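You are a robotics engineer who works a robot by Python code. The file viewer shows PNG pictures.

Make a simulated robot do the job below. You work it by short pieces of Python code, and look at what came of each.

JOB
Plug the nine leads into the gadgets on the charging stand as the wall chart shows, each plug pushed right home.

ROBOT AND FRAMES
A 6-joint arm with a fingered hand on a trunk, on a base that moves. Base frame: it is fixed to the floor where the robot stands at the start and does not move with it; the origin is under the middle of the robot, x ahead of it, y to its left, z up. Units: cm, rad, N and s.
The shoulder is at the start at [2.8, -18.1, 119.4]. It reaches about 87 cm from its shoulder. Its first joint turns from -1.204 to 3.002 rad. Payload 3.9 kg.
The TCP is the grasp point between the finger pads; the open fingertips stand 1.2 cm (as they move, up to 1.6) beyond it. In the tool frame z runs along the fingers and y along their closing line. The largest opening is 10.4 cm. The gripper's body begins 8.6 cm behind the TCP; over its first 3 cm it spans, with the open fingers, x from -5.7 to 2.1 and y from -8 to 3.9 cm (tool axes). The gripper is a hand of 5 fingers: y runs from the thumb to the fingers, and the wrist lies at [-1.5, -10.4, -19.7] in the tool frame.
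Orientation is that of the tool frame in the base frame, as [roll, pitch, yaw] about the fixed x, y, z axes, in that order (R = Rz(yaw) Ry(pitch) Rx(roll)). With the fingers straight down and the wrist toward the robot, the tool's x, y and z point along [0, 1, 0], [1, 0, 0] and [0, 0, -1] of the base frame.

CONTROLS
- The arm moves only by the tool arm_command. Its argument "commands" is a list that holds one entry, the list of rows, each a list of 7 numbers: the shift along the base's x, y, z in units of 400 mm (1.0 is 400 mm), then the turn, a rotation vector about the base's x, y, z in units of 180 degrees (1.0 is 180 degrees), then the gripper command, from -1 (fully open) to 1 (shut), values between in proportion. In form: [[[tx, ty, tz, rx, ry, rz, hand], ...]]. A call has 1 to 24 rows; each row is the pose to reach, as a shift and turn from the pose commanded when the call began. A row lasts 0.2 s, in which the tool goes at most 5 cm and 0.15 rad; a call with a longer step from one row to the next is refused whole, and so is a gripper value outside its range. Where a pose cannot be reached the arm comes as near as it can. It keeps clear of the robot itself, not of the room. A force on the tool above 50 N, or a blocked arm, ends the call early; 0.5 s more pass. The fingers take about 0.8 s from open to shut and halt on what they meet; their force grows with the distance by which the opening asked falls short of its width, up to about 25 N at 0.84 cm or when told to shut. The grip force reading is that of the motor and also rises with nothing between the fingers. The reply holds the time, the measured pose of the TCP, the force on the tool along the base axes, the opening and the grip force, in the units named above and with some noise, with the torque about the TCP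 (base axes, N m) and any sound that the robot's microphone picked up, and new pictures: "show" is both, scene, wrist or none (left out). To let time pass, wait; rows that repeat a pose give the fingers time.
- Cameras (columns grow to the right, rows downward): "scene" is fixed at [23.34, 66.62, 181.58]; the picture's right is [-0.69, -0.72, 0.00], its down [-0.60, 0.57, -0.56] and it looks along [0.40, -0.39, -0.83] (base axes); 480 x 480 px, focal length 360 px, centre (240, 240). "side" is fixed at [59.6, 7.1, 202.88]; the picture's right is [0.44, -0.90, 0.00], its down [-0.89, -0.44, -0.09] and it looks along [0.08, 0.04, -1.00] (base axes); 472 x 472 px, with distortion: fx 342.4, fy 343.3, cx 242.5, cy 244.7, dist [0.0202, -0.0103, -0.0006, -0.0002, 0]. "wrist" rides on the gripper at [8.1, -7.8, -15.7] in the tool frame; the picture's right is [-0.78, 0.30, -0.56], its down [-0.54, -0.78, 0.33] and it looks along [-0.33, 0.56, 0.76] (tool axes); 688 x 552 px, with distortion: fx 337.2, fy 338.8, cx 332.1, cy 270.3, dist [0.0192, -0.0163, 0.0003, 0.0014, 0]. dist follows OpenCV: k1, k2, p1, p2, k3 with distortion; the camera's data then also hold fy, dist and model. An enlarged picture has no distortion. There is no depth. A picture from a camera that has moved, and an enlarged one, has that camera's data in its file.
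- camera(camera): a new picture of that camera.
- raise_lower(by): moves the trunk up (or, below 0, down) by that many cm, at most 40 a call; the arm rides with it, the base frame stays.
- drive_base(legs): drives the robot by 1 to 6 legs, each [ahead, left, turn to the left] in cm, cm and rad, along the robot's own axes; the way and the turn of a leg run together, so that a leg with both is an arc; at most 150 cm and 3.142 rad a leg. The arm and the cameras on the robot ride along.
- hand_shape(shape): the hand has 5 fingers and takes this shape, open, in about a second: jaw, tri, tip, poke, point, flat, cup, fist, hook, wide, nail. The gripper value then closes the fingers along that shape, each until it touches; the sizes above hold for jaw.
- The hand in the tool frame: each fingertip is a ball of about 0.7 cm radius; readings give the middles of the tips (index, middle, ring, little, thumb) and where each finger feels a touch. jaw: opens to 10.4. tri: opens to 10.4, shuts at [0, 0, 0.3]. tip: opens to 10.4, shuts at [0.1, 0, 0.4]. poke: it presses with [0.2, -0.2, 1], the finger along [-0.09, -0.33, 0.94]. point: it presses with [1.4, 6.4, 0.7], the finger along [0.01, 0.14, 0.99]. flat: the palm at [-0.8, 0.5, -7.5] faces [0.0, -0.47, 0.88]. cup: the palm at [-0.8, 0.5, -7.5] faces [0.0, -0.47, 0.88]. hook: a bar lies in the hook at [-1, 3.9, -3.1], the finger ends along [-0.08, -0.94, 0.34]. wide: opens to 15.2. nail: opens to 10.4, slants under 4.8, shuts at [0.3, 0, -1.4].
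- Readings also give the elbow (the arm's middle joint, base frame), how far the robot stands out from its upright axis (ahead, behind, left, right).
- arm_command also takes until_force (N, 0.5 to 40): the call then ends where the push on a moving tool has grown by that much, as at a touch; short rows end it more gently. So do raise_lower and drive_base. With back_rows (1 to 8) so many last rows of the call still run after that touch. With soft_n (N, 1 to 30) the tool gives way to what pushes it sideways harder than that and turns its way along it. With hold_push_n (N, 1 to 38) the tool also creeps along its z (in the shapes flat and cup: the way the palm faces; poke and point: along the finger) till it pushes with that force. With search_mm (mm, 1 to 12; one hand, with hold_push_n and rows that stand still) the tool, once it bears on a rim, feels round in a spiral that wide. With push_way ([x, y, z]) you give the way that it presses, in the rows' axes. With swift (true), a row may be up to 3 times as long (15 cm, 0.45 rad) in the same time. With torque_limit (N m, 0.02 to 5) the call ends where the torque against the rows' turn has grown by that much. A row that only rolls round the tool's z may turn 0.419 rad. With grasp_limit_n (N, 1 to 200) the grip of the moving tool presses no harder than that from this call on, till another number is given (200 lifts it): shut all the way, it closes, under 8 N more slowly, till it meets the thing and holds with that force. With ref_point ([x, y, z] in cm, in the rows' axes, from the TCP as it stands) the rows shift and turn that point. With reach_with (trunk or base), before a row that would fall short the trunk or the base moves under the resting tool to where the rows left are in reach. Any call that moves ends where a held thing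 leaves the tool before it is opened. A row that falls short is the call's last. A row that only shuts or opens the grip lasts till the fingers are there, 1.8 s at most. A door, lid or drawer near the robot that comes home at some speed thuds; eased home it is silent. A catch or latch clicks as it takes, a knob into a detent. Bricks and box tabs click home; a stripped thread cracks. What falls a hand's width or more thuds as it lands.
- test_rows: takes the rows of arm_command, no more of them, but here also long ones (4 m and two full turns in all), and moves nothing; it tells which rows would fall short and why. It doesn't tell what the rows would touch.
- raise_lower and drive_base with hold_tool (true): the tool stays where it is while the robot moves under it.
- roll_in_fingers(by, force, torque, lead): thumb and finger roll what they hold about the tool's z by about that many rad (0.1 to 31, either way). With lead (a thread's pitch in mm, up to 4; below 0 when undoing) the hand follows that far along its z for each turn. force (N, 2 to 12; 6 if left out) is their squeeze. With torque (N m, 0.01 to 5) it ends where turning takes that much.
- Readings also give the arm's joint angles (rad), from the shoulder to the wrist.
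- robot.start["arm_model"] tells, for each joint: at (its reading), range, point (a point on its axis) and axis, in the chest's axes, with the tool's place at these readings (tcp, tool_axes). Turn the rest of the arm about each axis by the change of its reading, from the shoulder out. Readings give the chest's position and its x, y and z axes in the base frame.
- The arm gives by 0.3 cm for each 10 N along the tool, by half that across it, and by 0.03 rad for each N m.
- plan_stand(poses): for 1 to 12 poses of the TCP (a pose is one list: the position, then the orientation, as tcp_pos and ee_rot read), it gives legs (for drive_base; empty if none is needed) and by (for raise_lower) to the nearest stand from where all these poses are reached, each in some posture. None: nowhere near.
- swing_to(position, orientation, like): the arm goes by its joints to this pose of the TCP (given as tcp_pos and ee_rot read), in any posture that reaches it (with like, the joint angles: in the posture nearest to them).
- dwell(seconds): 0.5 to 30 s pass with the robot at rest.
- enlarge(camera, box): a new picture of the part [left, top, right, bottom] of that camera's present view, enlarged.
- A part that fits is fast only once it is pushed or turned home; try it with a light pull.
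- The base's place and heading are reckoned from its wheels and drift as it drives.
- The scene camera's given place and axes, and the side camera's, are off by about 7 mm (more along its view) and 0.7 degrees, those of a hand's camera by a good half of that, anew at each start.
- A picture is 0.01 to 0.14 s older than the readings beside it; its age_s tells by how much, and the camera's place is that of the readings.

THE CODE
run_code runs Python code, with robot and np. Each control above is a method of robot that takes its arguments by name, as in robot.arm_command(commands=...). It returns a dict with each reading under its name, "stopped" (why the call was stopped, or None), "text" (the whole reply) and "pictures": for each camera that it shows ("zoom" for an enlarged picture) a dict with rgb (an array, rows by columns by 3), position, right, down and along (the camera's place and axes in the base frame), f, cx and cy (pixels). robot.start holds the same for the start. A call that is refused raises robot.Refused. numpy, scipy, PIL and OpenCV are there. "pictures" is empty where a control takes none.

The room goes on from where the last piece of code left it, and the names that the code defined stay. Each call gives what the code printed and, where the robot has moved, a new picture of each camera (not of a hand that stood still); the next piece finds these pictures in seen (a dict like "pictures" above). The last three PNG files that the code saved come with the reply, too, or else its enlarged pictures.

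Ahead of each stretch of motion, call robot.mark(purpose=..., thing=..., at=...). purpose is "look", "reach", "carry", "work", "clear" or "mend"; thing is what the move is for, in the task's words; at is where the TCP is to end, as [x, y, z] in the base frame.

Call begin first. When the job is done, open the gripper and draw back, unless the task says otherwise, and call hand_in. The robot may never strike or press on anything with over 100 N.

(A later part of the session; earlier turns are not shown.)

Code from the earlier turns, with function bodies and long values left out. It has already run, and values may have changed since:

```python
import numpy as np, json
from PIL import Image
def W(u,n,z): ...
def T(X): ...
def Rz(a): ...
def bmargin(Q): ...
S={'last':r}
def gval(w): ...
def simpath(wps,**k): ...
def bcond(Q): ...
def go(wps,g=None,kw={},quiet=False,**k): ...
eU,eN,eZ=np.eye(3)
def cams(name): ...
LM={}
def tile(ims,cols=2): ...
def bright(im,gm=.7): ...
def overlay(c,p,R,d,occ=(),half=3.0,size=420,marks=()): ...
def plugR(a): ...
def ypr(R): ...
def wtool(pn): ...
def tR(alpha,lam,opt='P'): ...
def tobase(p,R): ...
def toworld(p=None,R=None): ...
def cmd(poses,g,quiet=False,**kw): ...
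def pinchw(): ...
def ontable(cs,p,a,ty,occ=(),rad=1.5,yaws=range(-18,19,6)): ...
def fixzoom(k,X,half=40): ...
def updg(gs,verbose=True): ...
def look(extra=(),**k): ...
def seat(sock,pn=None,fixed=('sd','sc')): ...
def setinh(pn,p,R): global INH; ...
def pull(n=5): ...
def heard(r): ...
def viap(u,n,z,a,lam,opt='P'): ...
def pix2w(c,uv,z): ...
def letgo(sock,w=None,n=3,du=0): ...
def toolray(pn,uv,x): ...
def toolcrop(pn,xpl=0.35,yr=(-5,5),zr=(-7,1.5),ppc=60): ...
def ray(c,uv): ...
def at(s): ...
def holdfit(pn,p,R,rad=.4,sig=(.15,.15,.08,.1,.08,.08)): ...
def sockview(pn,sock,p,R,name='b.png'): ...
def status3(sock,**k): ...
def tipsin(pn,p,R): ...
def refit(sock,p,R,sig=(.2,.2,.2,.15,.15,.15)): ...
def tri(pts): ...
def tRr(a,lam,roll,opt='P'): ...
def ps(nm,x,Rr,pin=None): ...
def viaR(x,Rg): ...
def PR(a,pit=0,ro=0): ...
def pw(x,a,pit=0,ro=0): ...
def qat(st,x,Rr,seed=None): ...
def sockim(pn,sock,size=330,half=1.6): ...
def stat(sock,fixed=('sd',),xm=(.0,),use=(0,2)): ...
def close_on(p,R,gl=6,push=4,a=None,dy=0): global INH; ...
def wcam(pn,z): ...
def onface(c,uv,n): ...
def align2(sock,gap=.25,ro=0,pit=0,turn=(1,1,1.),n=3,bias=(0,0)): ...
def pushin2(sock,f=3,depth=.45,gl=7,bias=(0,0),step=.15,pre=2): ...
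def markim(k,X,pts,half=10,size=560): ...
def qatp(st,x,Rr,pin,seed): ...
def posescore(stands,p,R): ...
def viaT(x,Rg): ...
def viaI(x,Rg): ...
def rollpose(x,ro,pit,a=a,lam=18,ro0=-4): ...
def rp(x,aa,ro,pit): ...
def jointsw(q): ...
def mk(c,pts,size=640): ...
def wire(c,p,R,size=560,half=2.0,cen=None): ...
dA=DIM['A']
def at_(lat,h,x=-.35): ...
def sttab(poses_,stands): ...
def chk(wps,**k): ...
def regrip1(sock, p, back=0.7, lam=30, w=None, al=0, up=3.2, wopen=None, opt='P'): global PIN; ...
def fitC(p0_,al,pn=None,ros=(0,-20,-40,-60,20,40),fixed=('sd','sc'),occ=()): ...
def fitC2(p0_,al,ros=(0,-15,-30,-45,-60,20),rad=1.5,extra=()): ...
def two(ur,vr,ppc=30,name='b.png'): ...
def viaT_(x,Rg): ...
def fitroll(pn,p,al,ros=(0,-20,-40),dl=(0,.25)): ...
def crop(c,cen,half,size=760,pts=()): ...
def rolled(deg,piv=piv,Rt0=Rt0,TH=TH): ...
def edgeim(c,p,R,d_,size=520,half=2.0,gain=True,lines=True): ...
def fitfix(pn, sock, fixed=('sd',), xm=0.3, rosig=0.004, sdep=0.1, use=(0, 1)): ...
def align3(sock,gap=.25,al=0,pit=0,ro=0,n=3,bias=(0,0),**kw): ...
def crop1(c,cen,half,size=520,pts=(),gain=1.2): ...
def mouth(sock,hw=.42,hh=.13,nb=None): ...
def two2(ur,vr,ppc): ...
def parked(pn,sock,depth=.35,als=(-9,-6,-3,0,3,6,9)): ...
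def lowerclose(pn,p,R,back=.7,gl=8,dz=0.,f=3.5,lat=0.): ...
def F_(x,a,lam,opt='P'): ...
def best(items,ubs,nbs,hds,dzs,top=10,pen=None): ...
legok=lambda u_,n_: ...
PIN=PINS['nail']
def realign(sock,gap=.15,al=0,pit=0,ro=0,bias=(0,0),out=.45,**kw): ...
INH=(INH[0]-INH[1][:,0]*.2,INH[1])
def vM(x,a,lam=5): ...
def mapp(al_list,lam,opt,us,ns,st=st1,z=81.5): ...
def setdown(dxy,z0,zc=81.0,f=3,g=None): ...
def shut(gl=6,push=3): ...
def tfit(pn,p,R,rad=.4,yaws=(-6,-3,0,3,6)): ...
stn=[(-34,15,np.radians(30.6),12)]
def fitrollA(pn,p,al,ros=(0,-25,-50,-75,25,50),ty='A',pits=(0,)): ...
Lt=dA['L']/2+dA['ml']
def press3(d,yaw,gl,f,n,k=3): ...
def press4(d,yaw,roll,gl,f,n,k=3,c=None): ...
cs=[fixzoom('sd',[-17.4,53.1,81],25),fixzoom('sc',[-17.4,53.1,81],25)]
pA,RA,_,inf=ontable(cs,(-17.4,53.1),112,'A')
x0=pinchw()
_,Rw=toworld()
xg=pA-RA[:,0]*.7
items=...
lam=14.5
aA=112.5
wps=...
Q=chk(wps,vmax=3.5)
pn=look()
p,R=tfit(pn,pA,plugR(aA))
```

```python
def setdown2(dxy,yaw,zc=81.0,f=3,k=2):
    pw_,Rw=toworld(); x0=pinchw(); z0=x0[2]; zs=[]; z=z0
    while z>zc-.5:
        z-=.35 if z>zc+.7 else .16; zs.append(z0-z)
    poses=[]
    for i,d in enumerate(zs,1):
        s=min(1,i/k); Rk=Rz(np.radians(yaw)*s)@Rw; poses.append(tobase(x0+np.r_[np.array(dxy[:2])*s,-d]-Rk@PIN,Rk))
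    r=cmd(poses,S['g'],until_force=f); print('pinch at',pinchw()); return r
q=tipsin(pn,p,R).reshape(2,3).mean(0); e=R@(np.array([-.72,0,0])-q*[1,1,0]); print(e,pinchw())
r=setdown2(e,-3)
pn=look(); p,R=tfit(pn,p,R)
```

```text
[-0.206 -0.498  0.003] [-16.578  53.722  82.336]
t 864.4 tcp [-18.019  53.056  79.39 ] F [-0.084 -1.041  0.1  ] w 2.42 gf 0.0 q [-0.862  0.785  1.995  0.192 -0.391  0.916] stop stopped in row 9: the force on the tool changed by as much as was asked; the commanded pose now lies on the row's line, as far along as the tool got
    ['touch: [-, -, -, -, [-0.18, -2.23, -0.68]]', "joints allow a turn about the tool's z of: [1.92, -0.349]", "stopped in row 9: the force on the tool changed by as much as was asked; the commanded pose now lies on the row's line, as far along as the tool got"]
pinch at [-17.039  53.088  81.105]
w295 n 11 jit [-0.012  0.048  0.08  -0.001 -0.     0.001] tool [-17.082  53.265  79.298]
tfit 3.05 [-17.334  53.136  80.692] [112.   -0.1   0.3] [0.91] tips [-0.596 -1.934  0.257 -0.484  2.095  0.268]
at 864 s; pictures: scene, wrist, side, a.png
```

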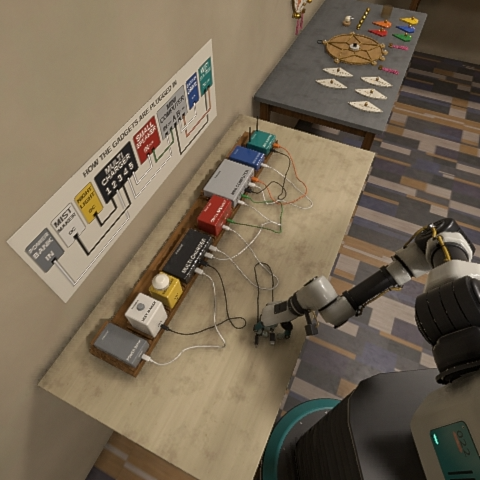

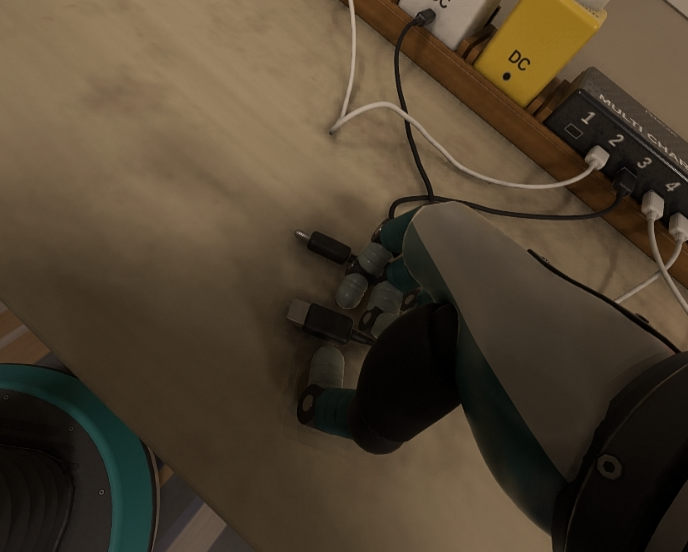

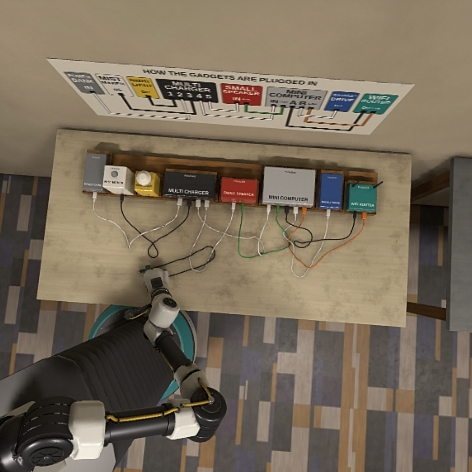

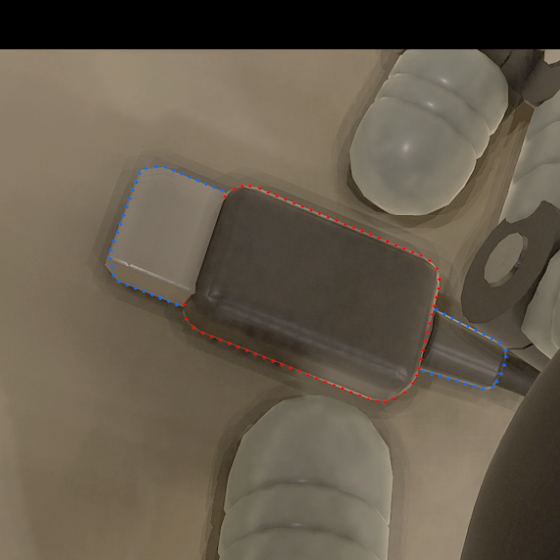

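```python
def shut2(e,gl=6,push=3.5):
    pw_,Rw=toworld(); go_=S['g']; r=cmd([tobase(pw_+np.array(e)*min(1,i/2),Rw) for i in range(1,6)],[go_,go_,1.,1.,1.],grasp_limit_n=gl,hold_push_n=push,push_way=[0,0,-1]); print(r['fingertips']); return r
r=shut2(-R[:,0]*.16*[1,1,0])
pn=look(); p,R=tfit(pn,p,R); setinh(pn,p,R); print(INH[0],INH[1])
```

```text
t 866.0 tcp [-17.799  53.152  79.16 ] F [1.036 0.454 2.7  ] w 1.37 gf 5.5 q [-0.864  0.789  1.986  0.19  -0.38   0.923] stop None
    ['mean force: [-0.16, 0.13, 3.24]', 'touch: [[0.0, 1.06, -1.01], -, -, -, [0.15, -0.88, -1.37]]', "joints allow a turn about the tool's z of: [1.92, -0.349]"]
[[0.3, 1.23, -1.36], [-0.89, -0.33, -4.98], [-2.48, -0.68, -5.86], [-3.58, -0.8, -6.36], [0.27, -1.48, -1.66]]
w296 n 11 jit [-0.038  0.06   0.02  -0.001  0.001  0.001] tool [-16.811  53.268  79.203]
tfit 3.29 [-17.228  52.98   80.699] [111.1  -0.2   0.2] [0.86] tips [-0.667 -1.333  0.083 -0.7    1.379  0.355]
[ 0.85  -0.131 -1.324] [[ 0.967 -0.025  0.255]
 [-0.026 -1.     0.004]
 [ 0.255 -0.01  -0.967]]
at 866 s; pictures: scene, wrist, side, a.png
```

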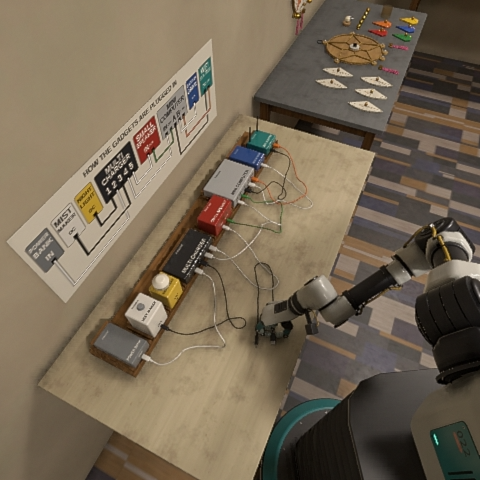

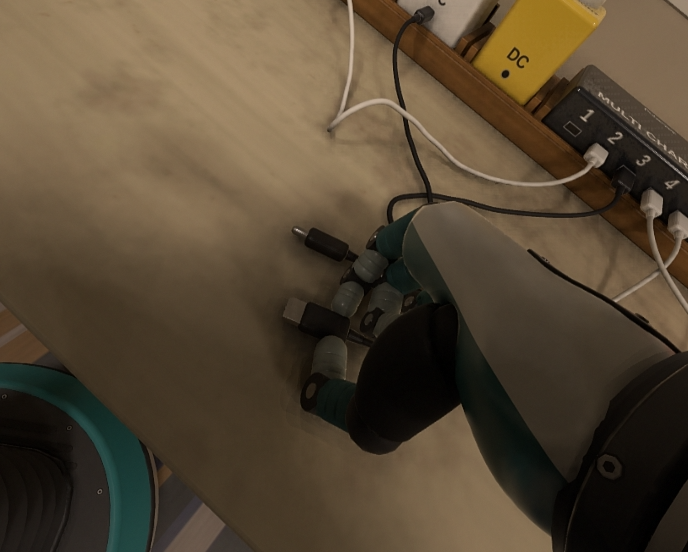

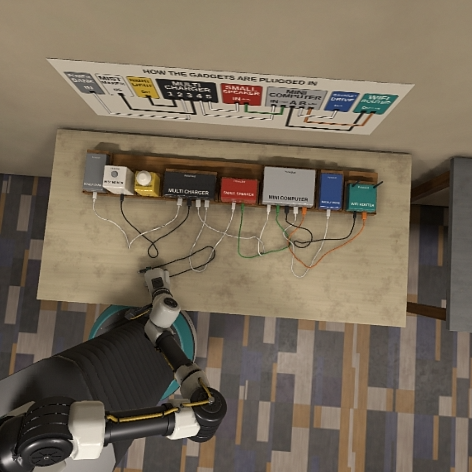

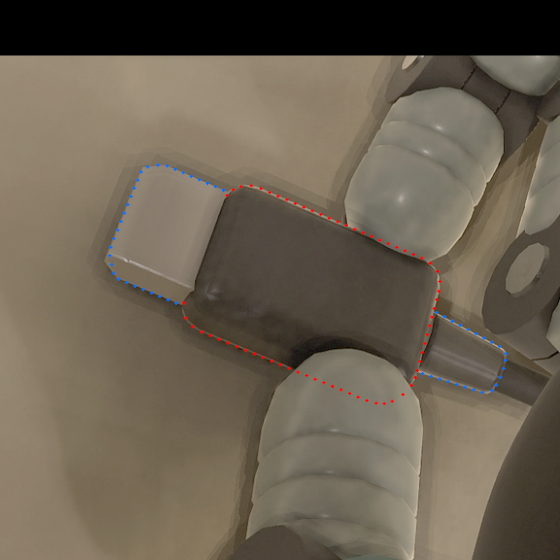

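```python
X=LM['s_C1']['X']; print(X)
w1=[pw([p[0]-.1,p[1]+.2,81.6],111),pw([-17.8,56.5,83.8],104),pw([-16.5,63,86.5],72),pw([-13.5,71,87.5],28)]
w2=[pw([-12.2,77,86.2],4),pw([X[0]-.05,X[1]-Lt-1.2,X[2]+.25],0,0,-2)]
Q=chk(w1+w2,vmax=2.4,wmax=.11)
assert bcond(Q).max()<-.08 and Q[:,3].min()>.5
robot.mark(purpose='carry',thing='last black lead USB plug to charger socket 1',at=list(w2[-1][0]))
r=go(w1,1.0,vmax=2.4,wmax=.11,kw=dict(grasp_limit_n=8))
pn=look(); two((-34,18),(88,46),18,'b.png')
p,R=fitfix(pn,'C1',fixed=('sd',),rosig=.05)
```

```text
[-11.802  83.017  84.251]
rows 20 err 0.0001 margin 0.28 min|j6| 0.38 maxstep 0.15 end [ 0.37   0.358  1.056 -0.386 -1.531  2.1  ]
cond [-0.18 -0.15 -0.14 -0.14 -0.16 -0.17 -0.19 -0.22 -0.24 -0.26 -0.28 -0.3  -0.32 -0.34 -0.36 -0.38 -0.39 -0.4  -0.38 -0.35 -0.32] q2min 0.36 body 0.43
every row is in reach
fingertips at the last pose, as now bent (base frame): [[69.2, 40.1, 84.4], [66.6, 40.9, 87.5], [64.8, 40.5, 87.9], [63.6, 40.2, 88.2], [68.1, 42.5, 84.5]]
t 869.9 tcp [-14.642  70.534  85.9  ] F [ 0.175 -0.927  1.   ] w 1.03 gf 4.0 q [-0.124  0.478  1.778 -0.209 -1.517  1.827] stop None
    ['touch: [[0.16, 0.72, -1.15], -, -, -, [0.35, -0.84, -1.39]]', "joints allow a turn about the tool's z of: [0.873, -1.745]"]
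w297 n 28 jit [-0.095  0.101  0.096  0.001 -0.002  0.   ] tool [-13.176  70.722  85.784]
plug [-13.495  71.123  87.16 ] [28.5  3.2  3.2] [0.9, 0.53] inhand [ 0.834 -0.103 -1.204] tips [-0.717 -1.285  0.235 -0.564  1.418  0.263] tip-socket [-2.748 -9.95   3.032]
at 870 s; pictures: scene, wrist, side, b.png, a.png
```

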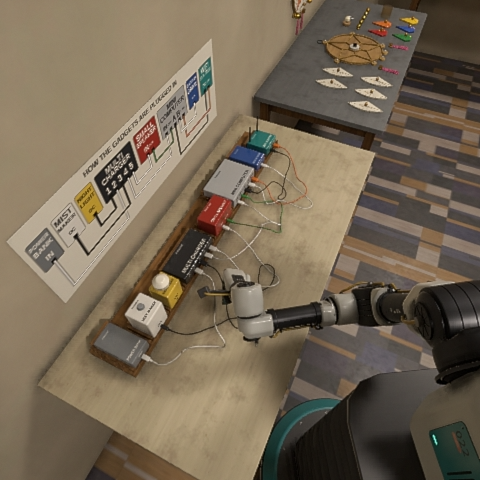

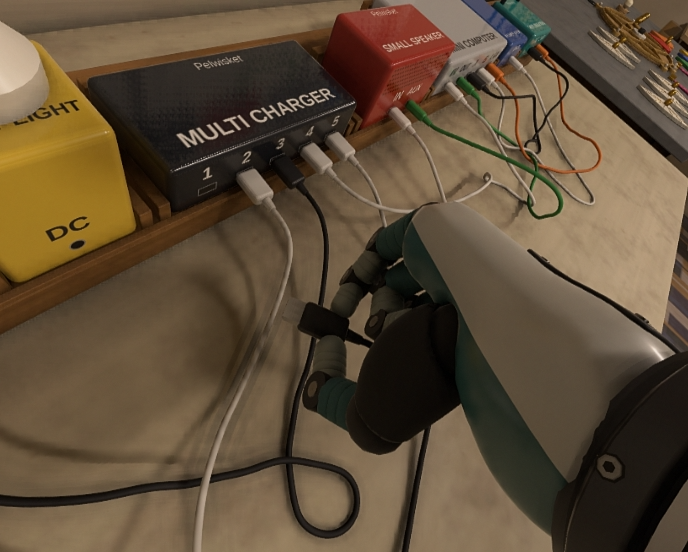

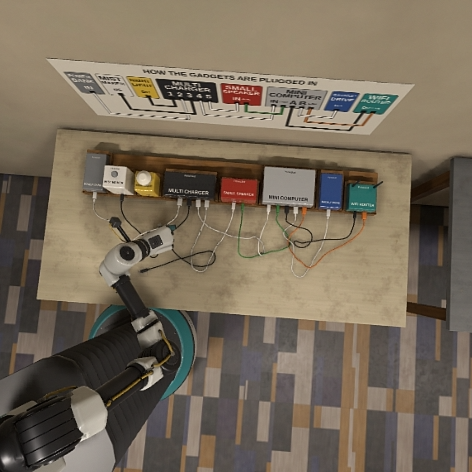

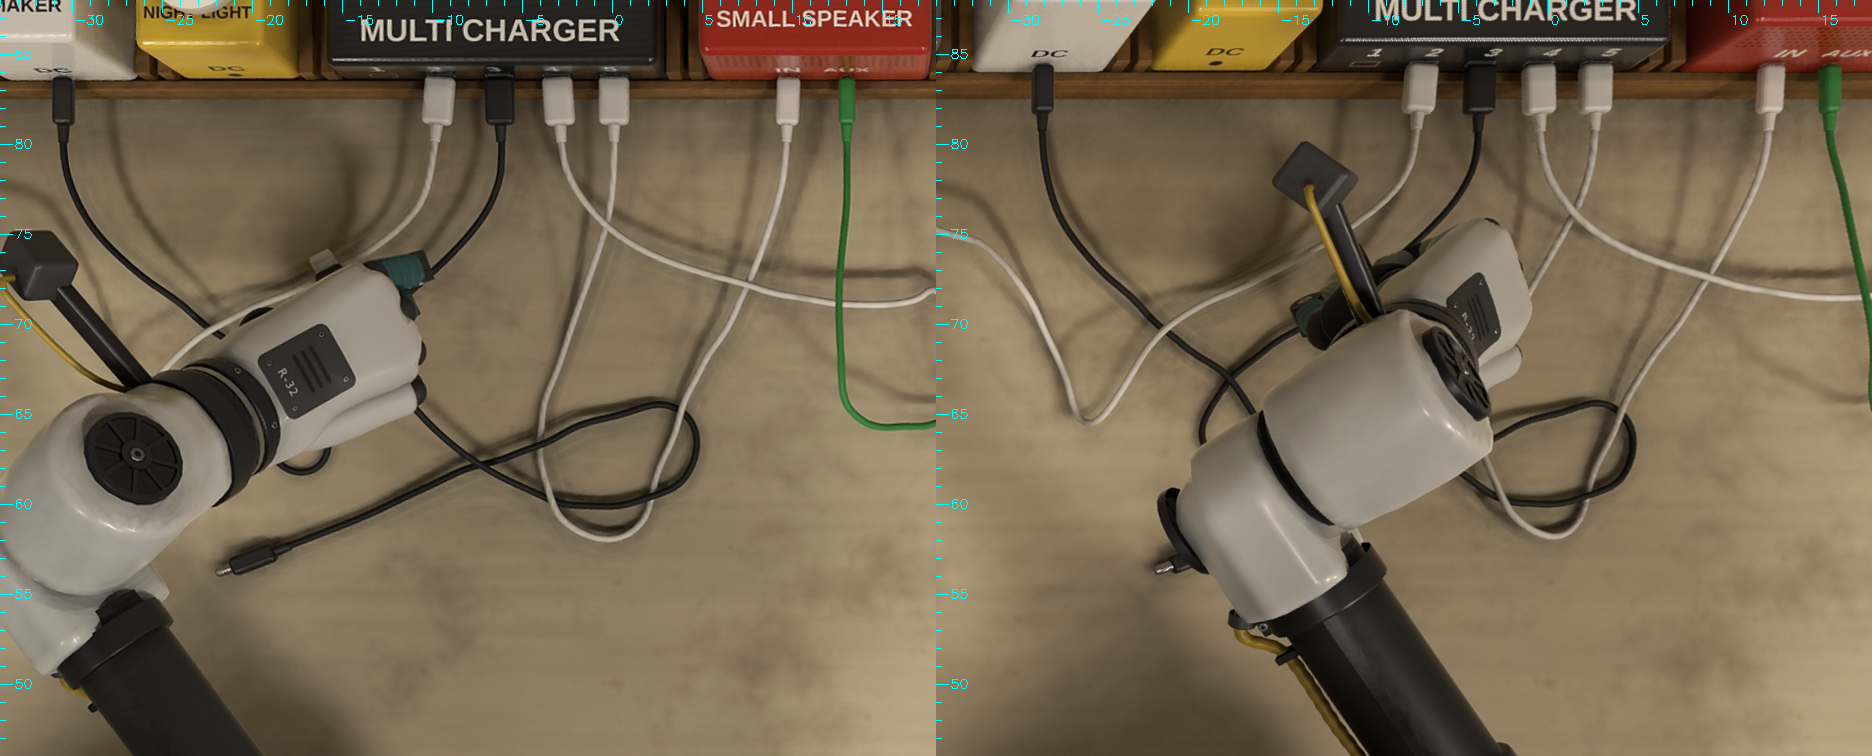

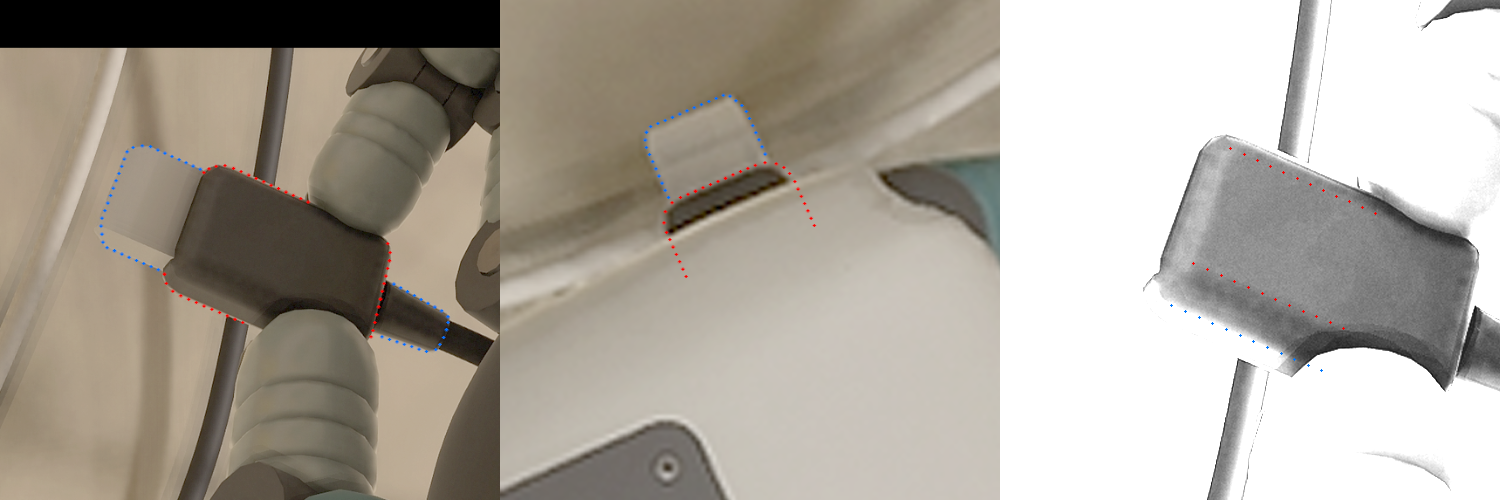

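```python
w2=[pw([-12.2,77,86.2],4,-2),pw([X[0]-.05,X[1]-Lt-1.1,X[2]+.25],0,0,-1)]
Q=chk(w2,vmax=2.2,wmax=.1)
assert bcond(Q).max()<-.08 and Q[:,3].min()>.5
r=go(w2,1.0,vmax=2.2,wmax=.1)
updg(['CH'])
pn=mouth('C1',.6,.22,nb=LM['s_C2']['X']-eN*1.5)
p,R=fitfix(pn,'C1',rosig=.06); print(ypr(wtool(pn)[1]@tR(0,0).T@plugR(0)))
```

```text
rows 6 err 0.0001 margin 0.37 min|j6| 1.51 maxstep 0.17 end [ 0.417  0.345  0.997 -0.42  -1.573  2.067]
cond [-0.36 -0.38 -0.4  -0.4  -0.38 -0.34 -0.3 ] q2min 0.35 body 0.43
every row is in reach
fingertips at the last pose, as now bent (base frame): [[69.1, 40.1, 84.7], [66.6, 41.0, 88.5], [64.9, 40.6, 88.9], [63.7, 40.3, 89.2], [68.1, 42.6, 84.7]]
t 871.6 tcp [-13.292  79.078  83.22 ] F [-0.818  0.105  0.1  ] w 1.08 gf 3.3 q [ 0.403  0.349  1.033 -0.412 -1.593  2.058] stop None
    ['touch: [[0.3, 0.73, -1.16], -, -, -, [0.33, -0.89, -1.41]]', "joints allow a turn about the tool's z of: [0.873, -3.665]"]
CH shift [-0.106 -0.031] turn -0.03 deg 4
plug [-11.838  79.635  84.599] [0.9 0.1 3.2] [0.84, 0.44] inhand [ 0.871 -0.132 -1.222] tips [-0.767 -1.286  0.306 -0.579  1.41   0.145] tip-socket [-0.072 -1.168  0.354]
[-1.  11.5 -4.4]
at 872 s; pictures: scene, wrist, side, b.png, a.png
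```

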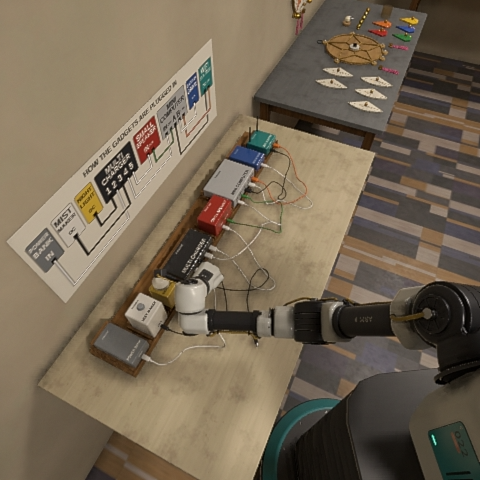

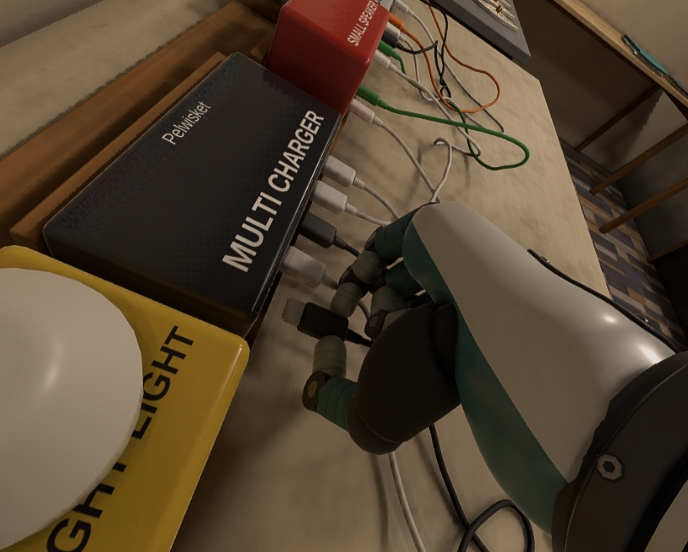

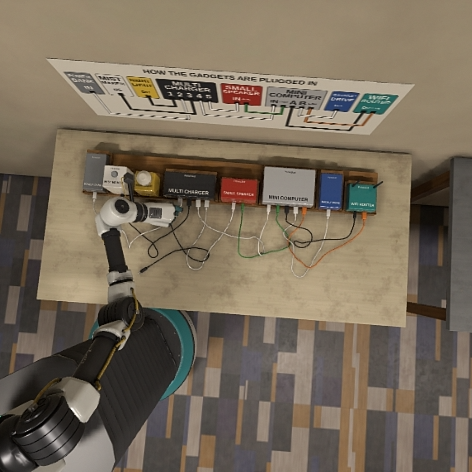

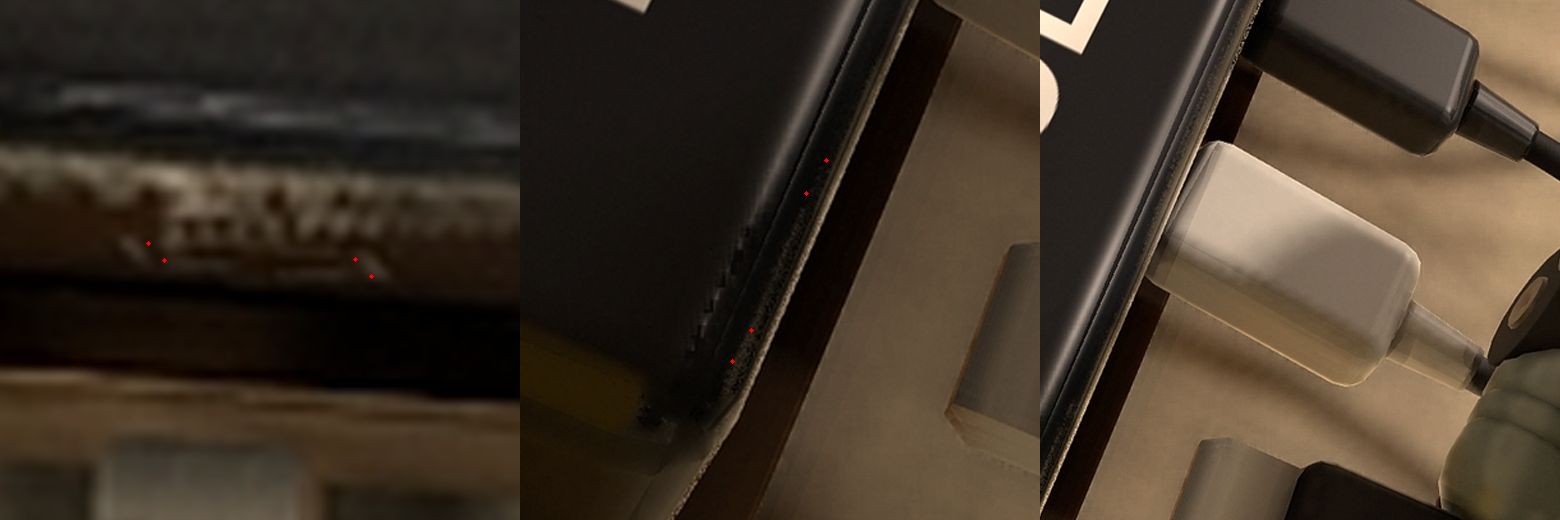

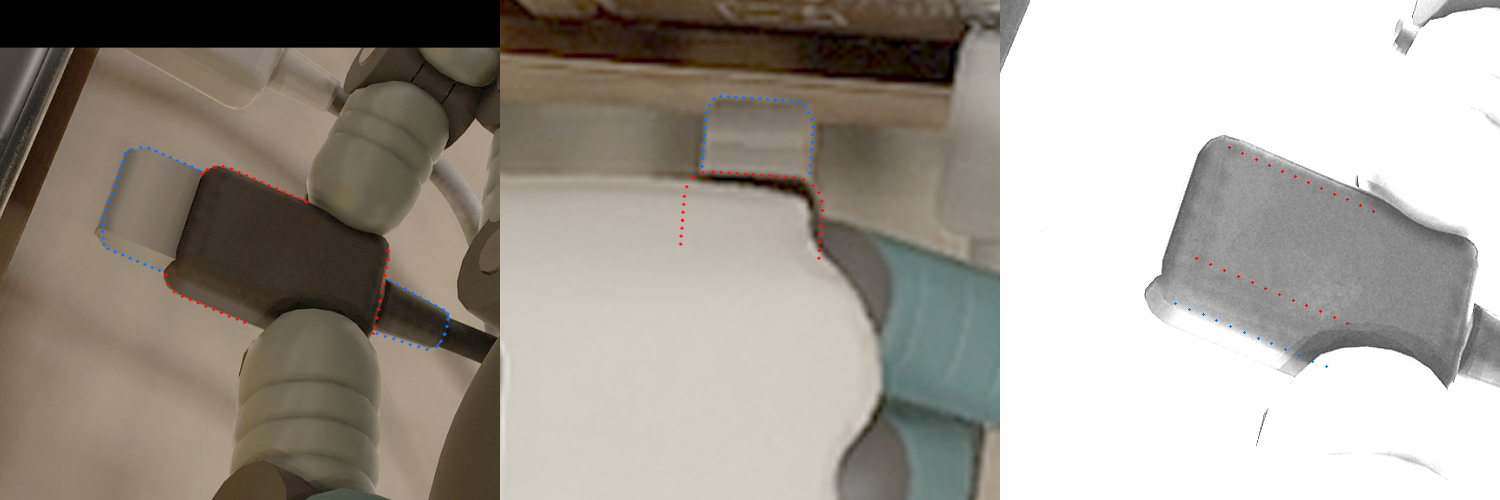

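```python
r=align3('C1',gap=.2,al=0,pit=0,ro=.8,n=4,bias=(.02,.06))
pn=mouth('C1',.6,.22,nb=LM['s_C2']['X']-eN*1.5)
p,R=fitfix(pn,'C1',rosig=.03)
```

```text
t 873.3 tcp [-13.268  79.799  82.97 ] F [-0.052 -0.409 -0.1  ] w 1.08 gf 3.2 q [ 0.463  0.33   0.911 -0.48  -1.555  2.091] stop None
    ['touch: [[0.19, 0.75, -1.24], -, -, -, [0.27, -0.92, -1.4]]', "joints allow a turn about the tool's z of: [0.698, -3.665]"]
plug [-11.857  80.553  84.218] [-0.7 -1.2  1.1] [0.89, 0.33] inhand [ 0.877 -0.124 -1.215] tips [-0.766 -1.285  0.299 -0.608  1.412  0.123] tip-socket [-0.026 -0.25  -0.08 ]
at 873 s; pictures: scene, wrist, side, b.png, a.png
```

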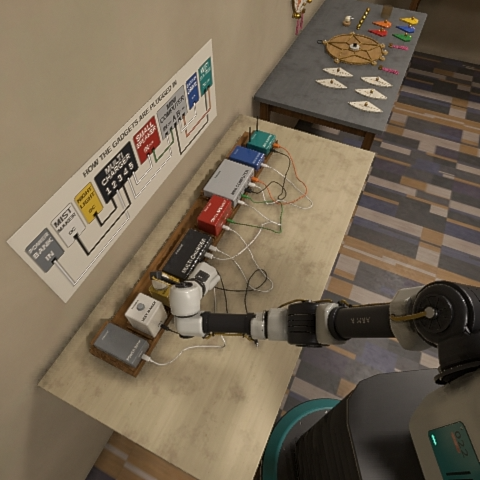

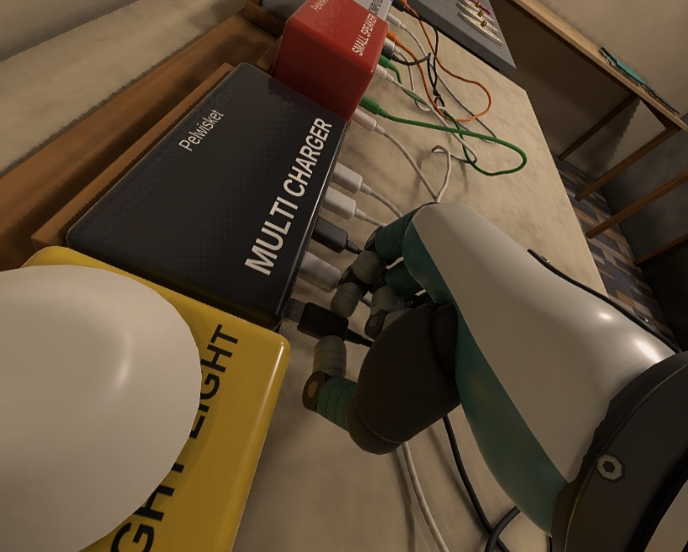

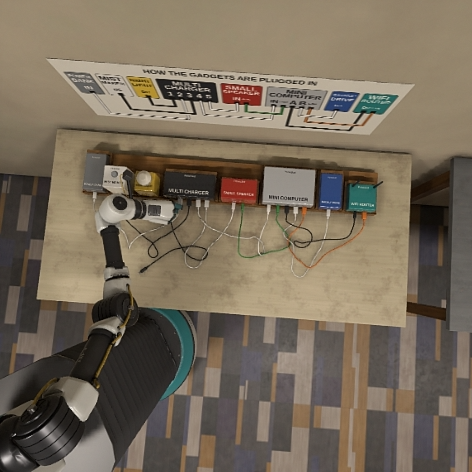

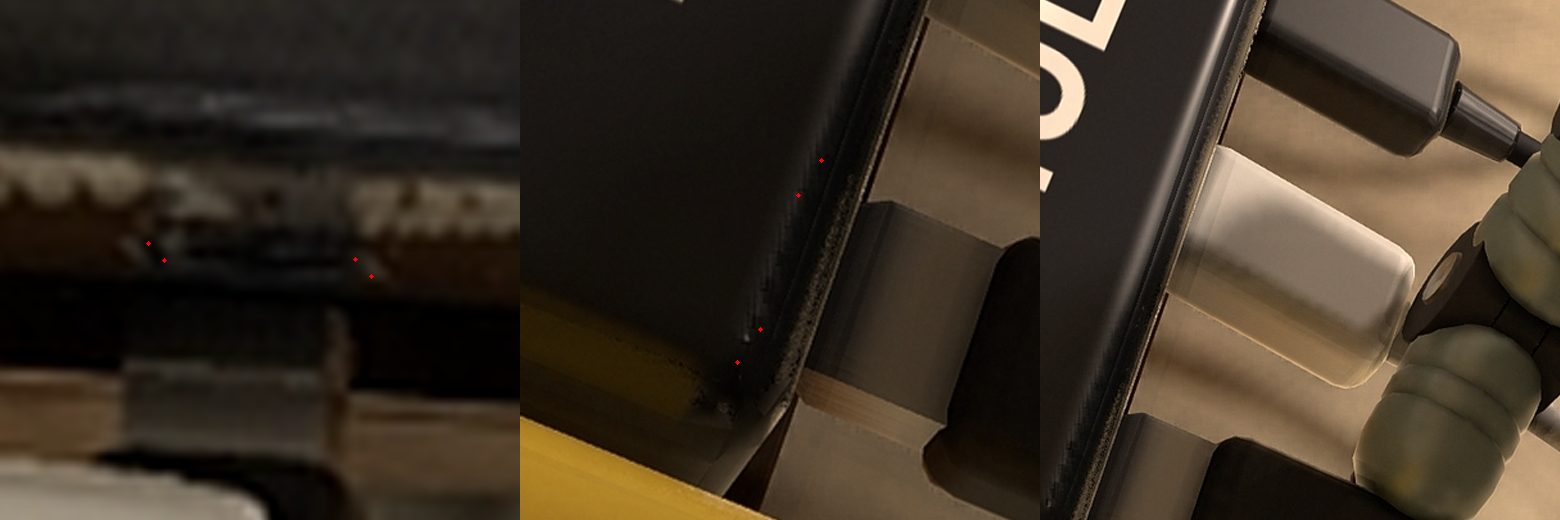

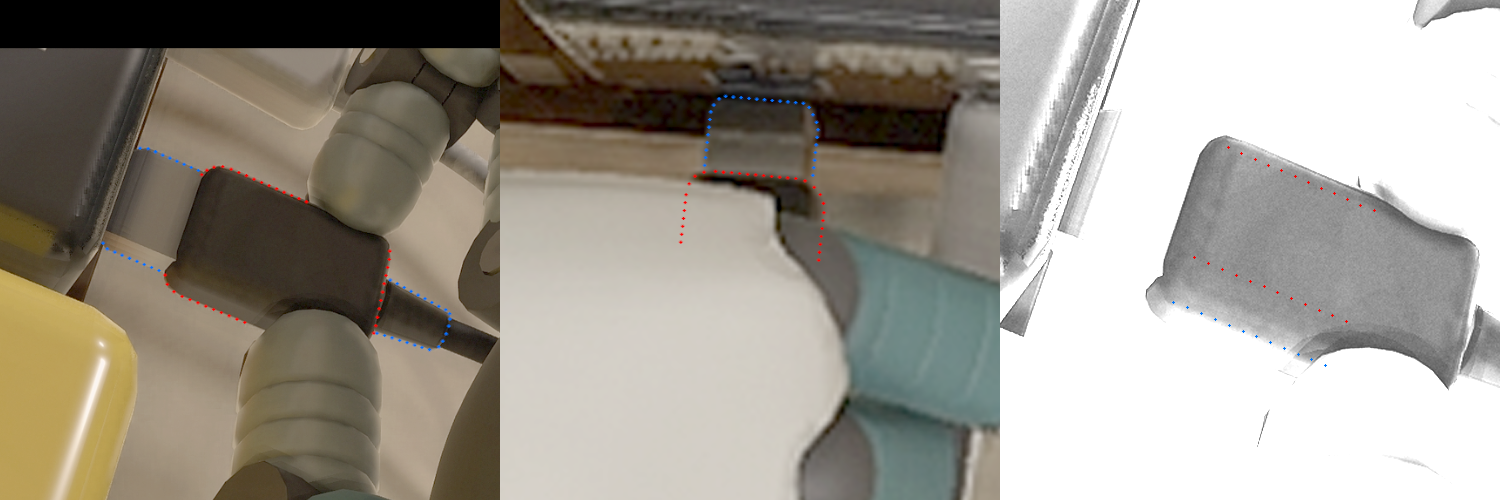

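```python
c=cams(pn)[0]; print('camera',c['position'])
assert c['position'][2]>97.5
robot.mark(purpose='work',thing='last black lead USB plug into charger socket 1',at=list(W(*(T(S['last']['tcp_pos'])+[0,1.3,0]))))
r=pushin2('C1',f=4,depth=.62,gl=9,bias=(.01,.08),step=.12)
updg(['CH'])
pn=mouth('C1',.6,.22,nb=LM['s_C2']['X']-eN*1.5)
p,R=fitfix(pn,'C1',rosig=.03); print(T(r['moment']))
```

```text
camera [-20.895  84.944  98.928]
t 875.6 tcp [-13.156  80.636  83.05 ] F [-0.568 -3.106  0.8  ] w 0.97 gf 9.5 q [ 0.497  0.333  0.86  -0.482 -1.536  2.087] stop None
    ['touch: [[0.06, 0.76, -1.0], -, -, -, [0.21, -0.84, -1.17]]', "joints allow a turn about the tool's z of: [0.524, -3.491]"]
tip-socket [ 0.107  0.586 -0.005]
CH shift [-0.083  0.048] turn -0.36 deg 4
plug [-11.77   81.167  84.46 ] [ 0.3 -3.9  2.4] [0.83, 0.42] inhand [ 0.768 -0.192 -1.253] tips [-0.691 -1.341  0.296 -0.58   1.228  0.092] tip-socket [0.016 0.244 0.057]
[ 0.037 -0.015  0.06 ]
at 876 s; pictures: scene, wrist, side, b.png, a.png
```

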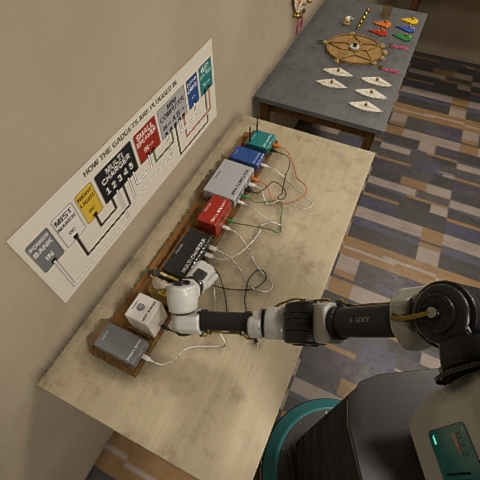

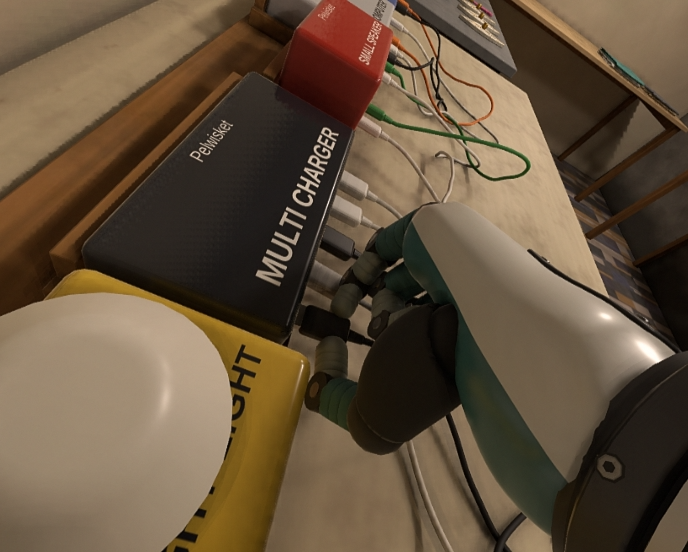

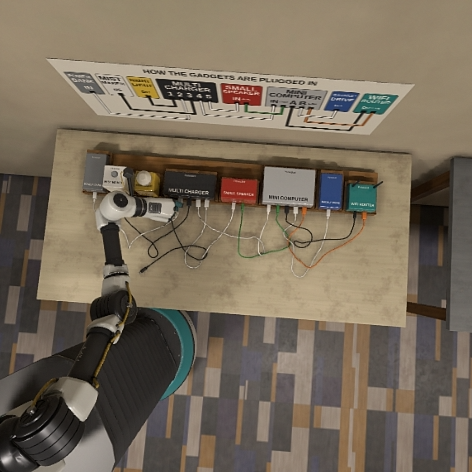

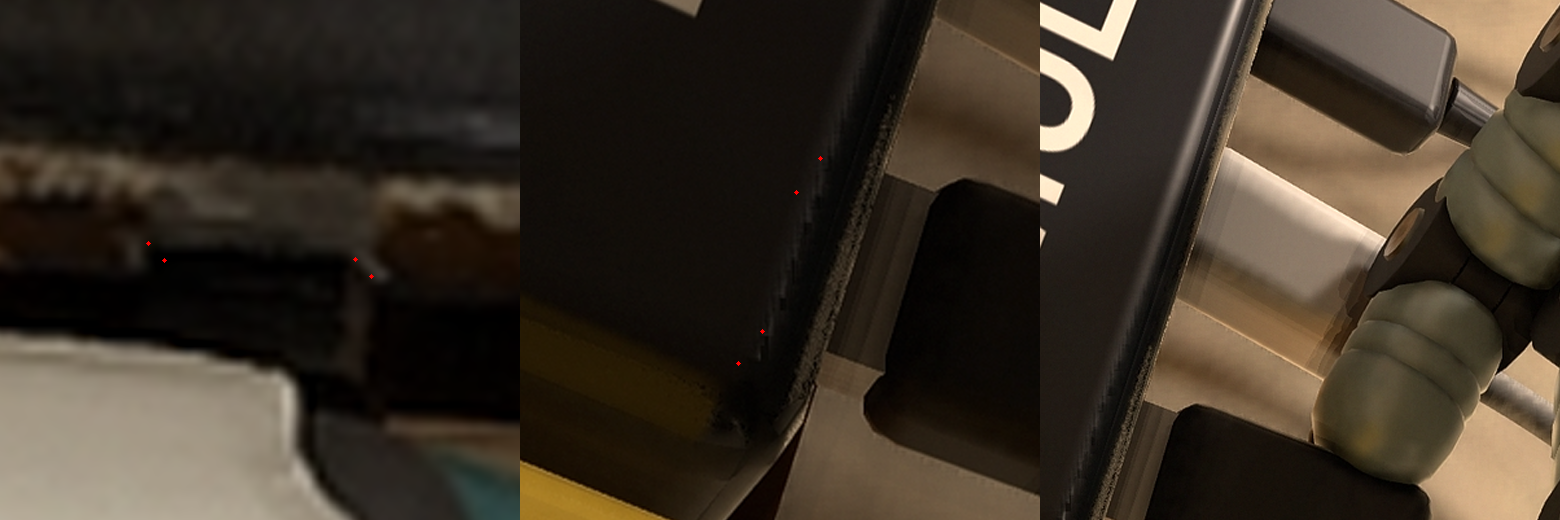

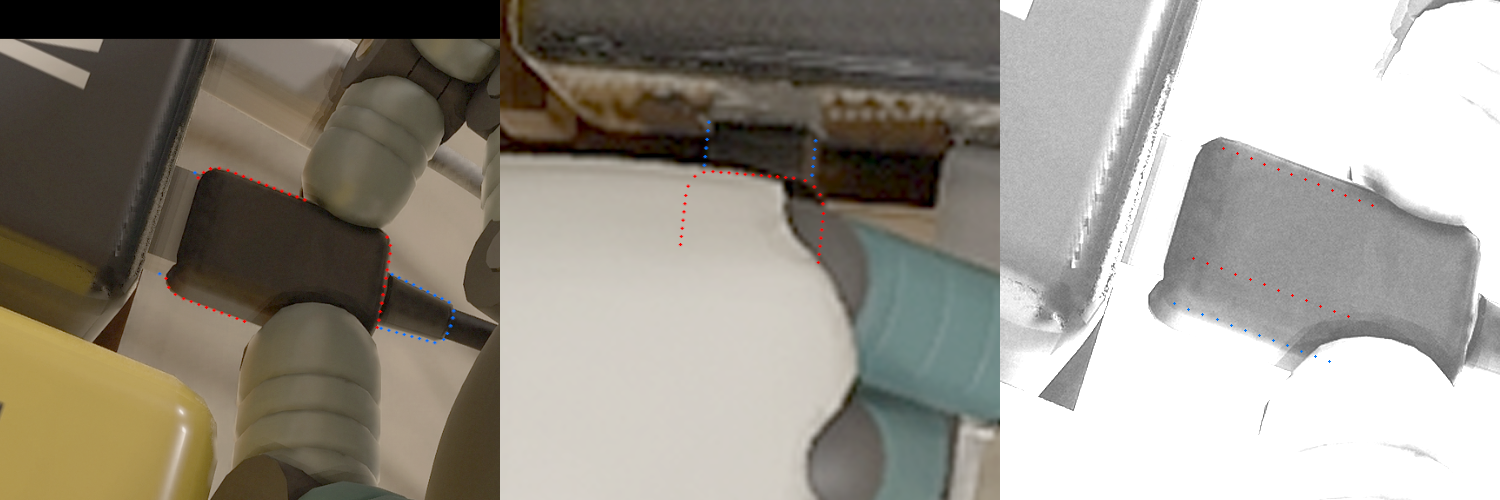

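```python
r=press4((-.12,-.08),-.5,1.8,22,16,10,k=4,c=p-R[:,0]*.5)
pn=mouth('C1',.6,.22,nb=LM['s_C2']['X']-eN*1.5)
p,R=parked(pn,'C1',.75 if heard(r) else .4,als=(-4,0,4)); print(r['touch'])
```

```text
t 878.2 tcp [-13.122  81.438  83.12 ] F [  0.196 -12.422   2.4  ] M [ 0.158 -0.008  0.   ] mean [  0.942 -12.38    1.94 ] gf 22.0 tips [0.28, 1.09, -1.35] [0.11, -1.3, -1.64] ['heard: snap'] None
parked 3.85 [-11.633  81.665  84.181] [3.6 1.6 1. ] [0.86] tip-socket [ 0.026  0.742 -0.008] tips [-0.399 -1.02   0.504 -0.321  1.392  0.485]
[[0.2, 0.87, -1.35], None, None, None, [0.12, -0.78, -1.34]]
at 878 s; pictures: scene, wrist, side, b.png, a.png
```

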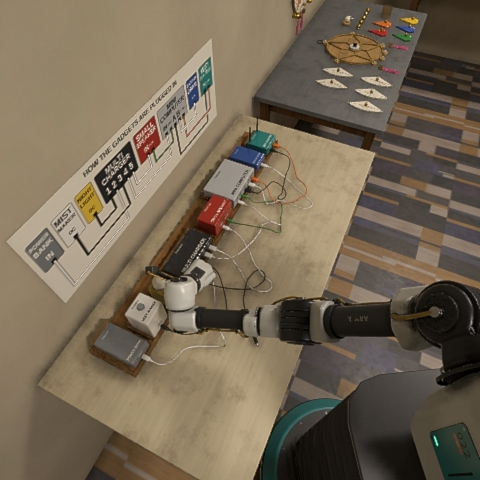

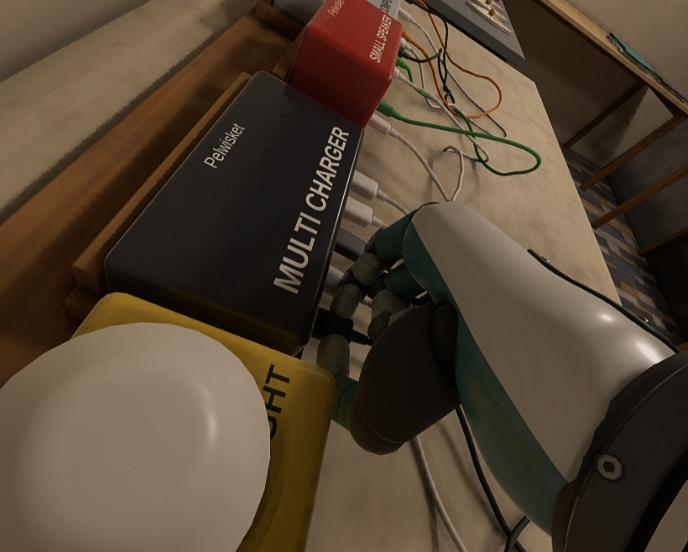

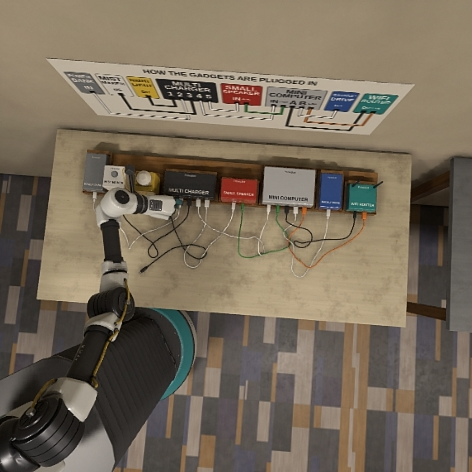

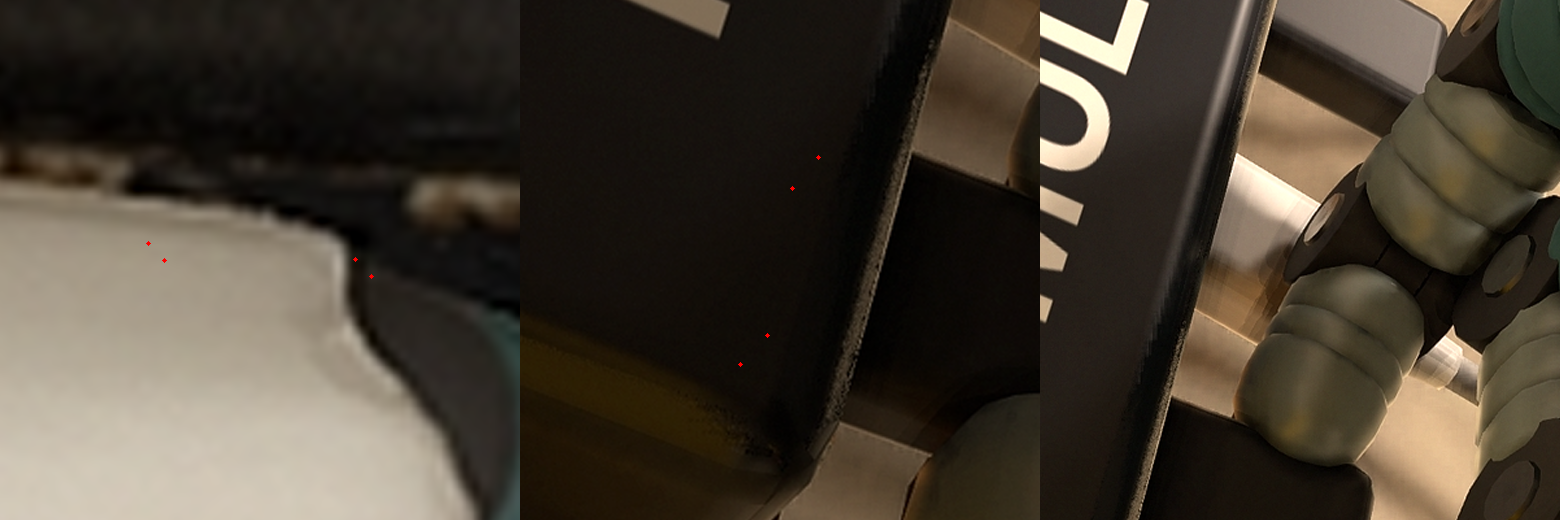

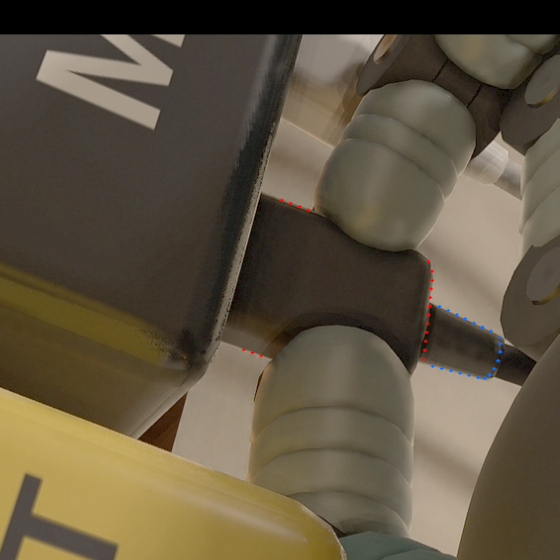

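```python
r=press4((-.1,0),0,0,21,16,4,k=2)
pn=look(); p,R=parked(pn,'C1',.8,als=(0,3))
robot.mark(purpose='work',thing='light pull on the plug in charger socket 1',at=list(S['last']['tcp_pos']))
r=pull()
pn=look(); two((-34,18),(88,46),18,'b.png')
```

```text
t 879.5 tcp [-13.34   81.513  83.13 ] F [  2.563 -15.708   2.2  ] M [ 0.189 -0.01  -0.04 ] mean [  0.49  -13.868   2.18 ] gf 21.3 tips [0.28, 1.09, -1.35] [0.11, -1.3, -1.64] [] None
w302 n 6 jit [-0.177 -0.142  0.041 -0.001 -0.001  0.002] tool [-11.542  81.526  83.028]
parked 3.9 [-11.657  81.683  84.202] [3.2 1.2 1.1] [0.88] tip-socket [ 0.015  0.762 -0.001] tips [-0.339 -1.008  0.514 -0.272  1.404  0.489]
t 880.7 tcp [-13.436  80.992  82.96 ] F [ 0.557  2.252 -0.3  ] w 0.9 gf 9.6 q [ 0.503  0.339  0.866 -0.452 -1.538  2.091] stop None
    ['mean force: [-1.45, -2.11, 0.38]', 'touch: [[0.33, 0.82, -1.21], -, -, -, [0.44, -0.88, -1.47]]', "joints allow a turn about the tool's z of: [0.524, -3.491]"]
w303 n 7 jit [-0.179  0.048  0.063  0.002  0.    -0.002] tool [-11.772  81.054  83.018]
at 881 s; pictures: scene, wrist, side, a.png, b.png
```

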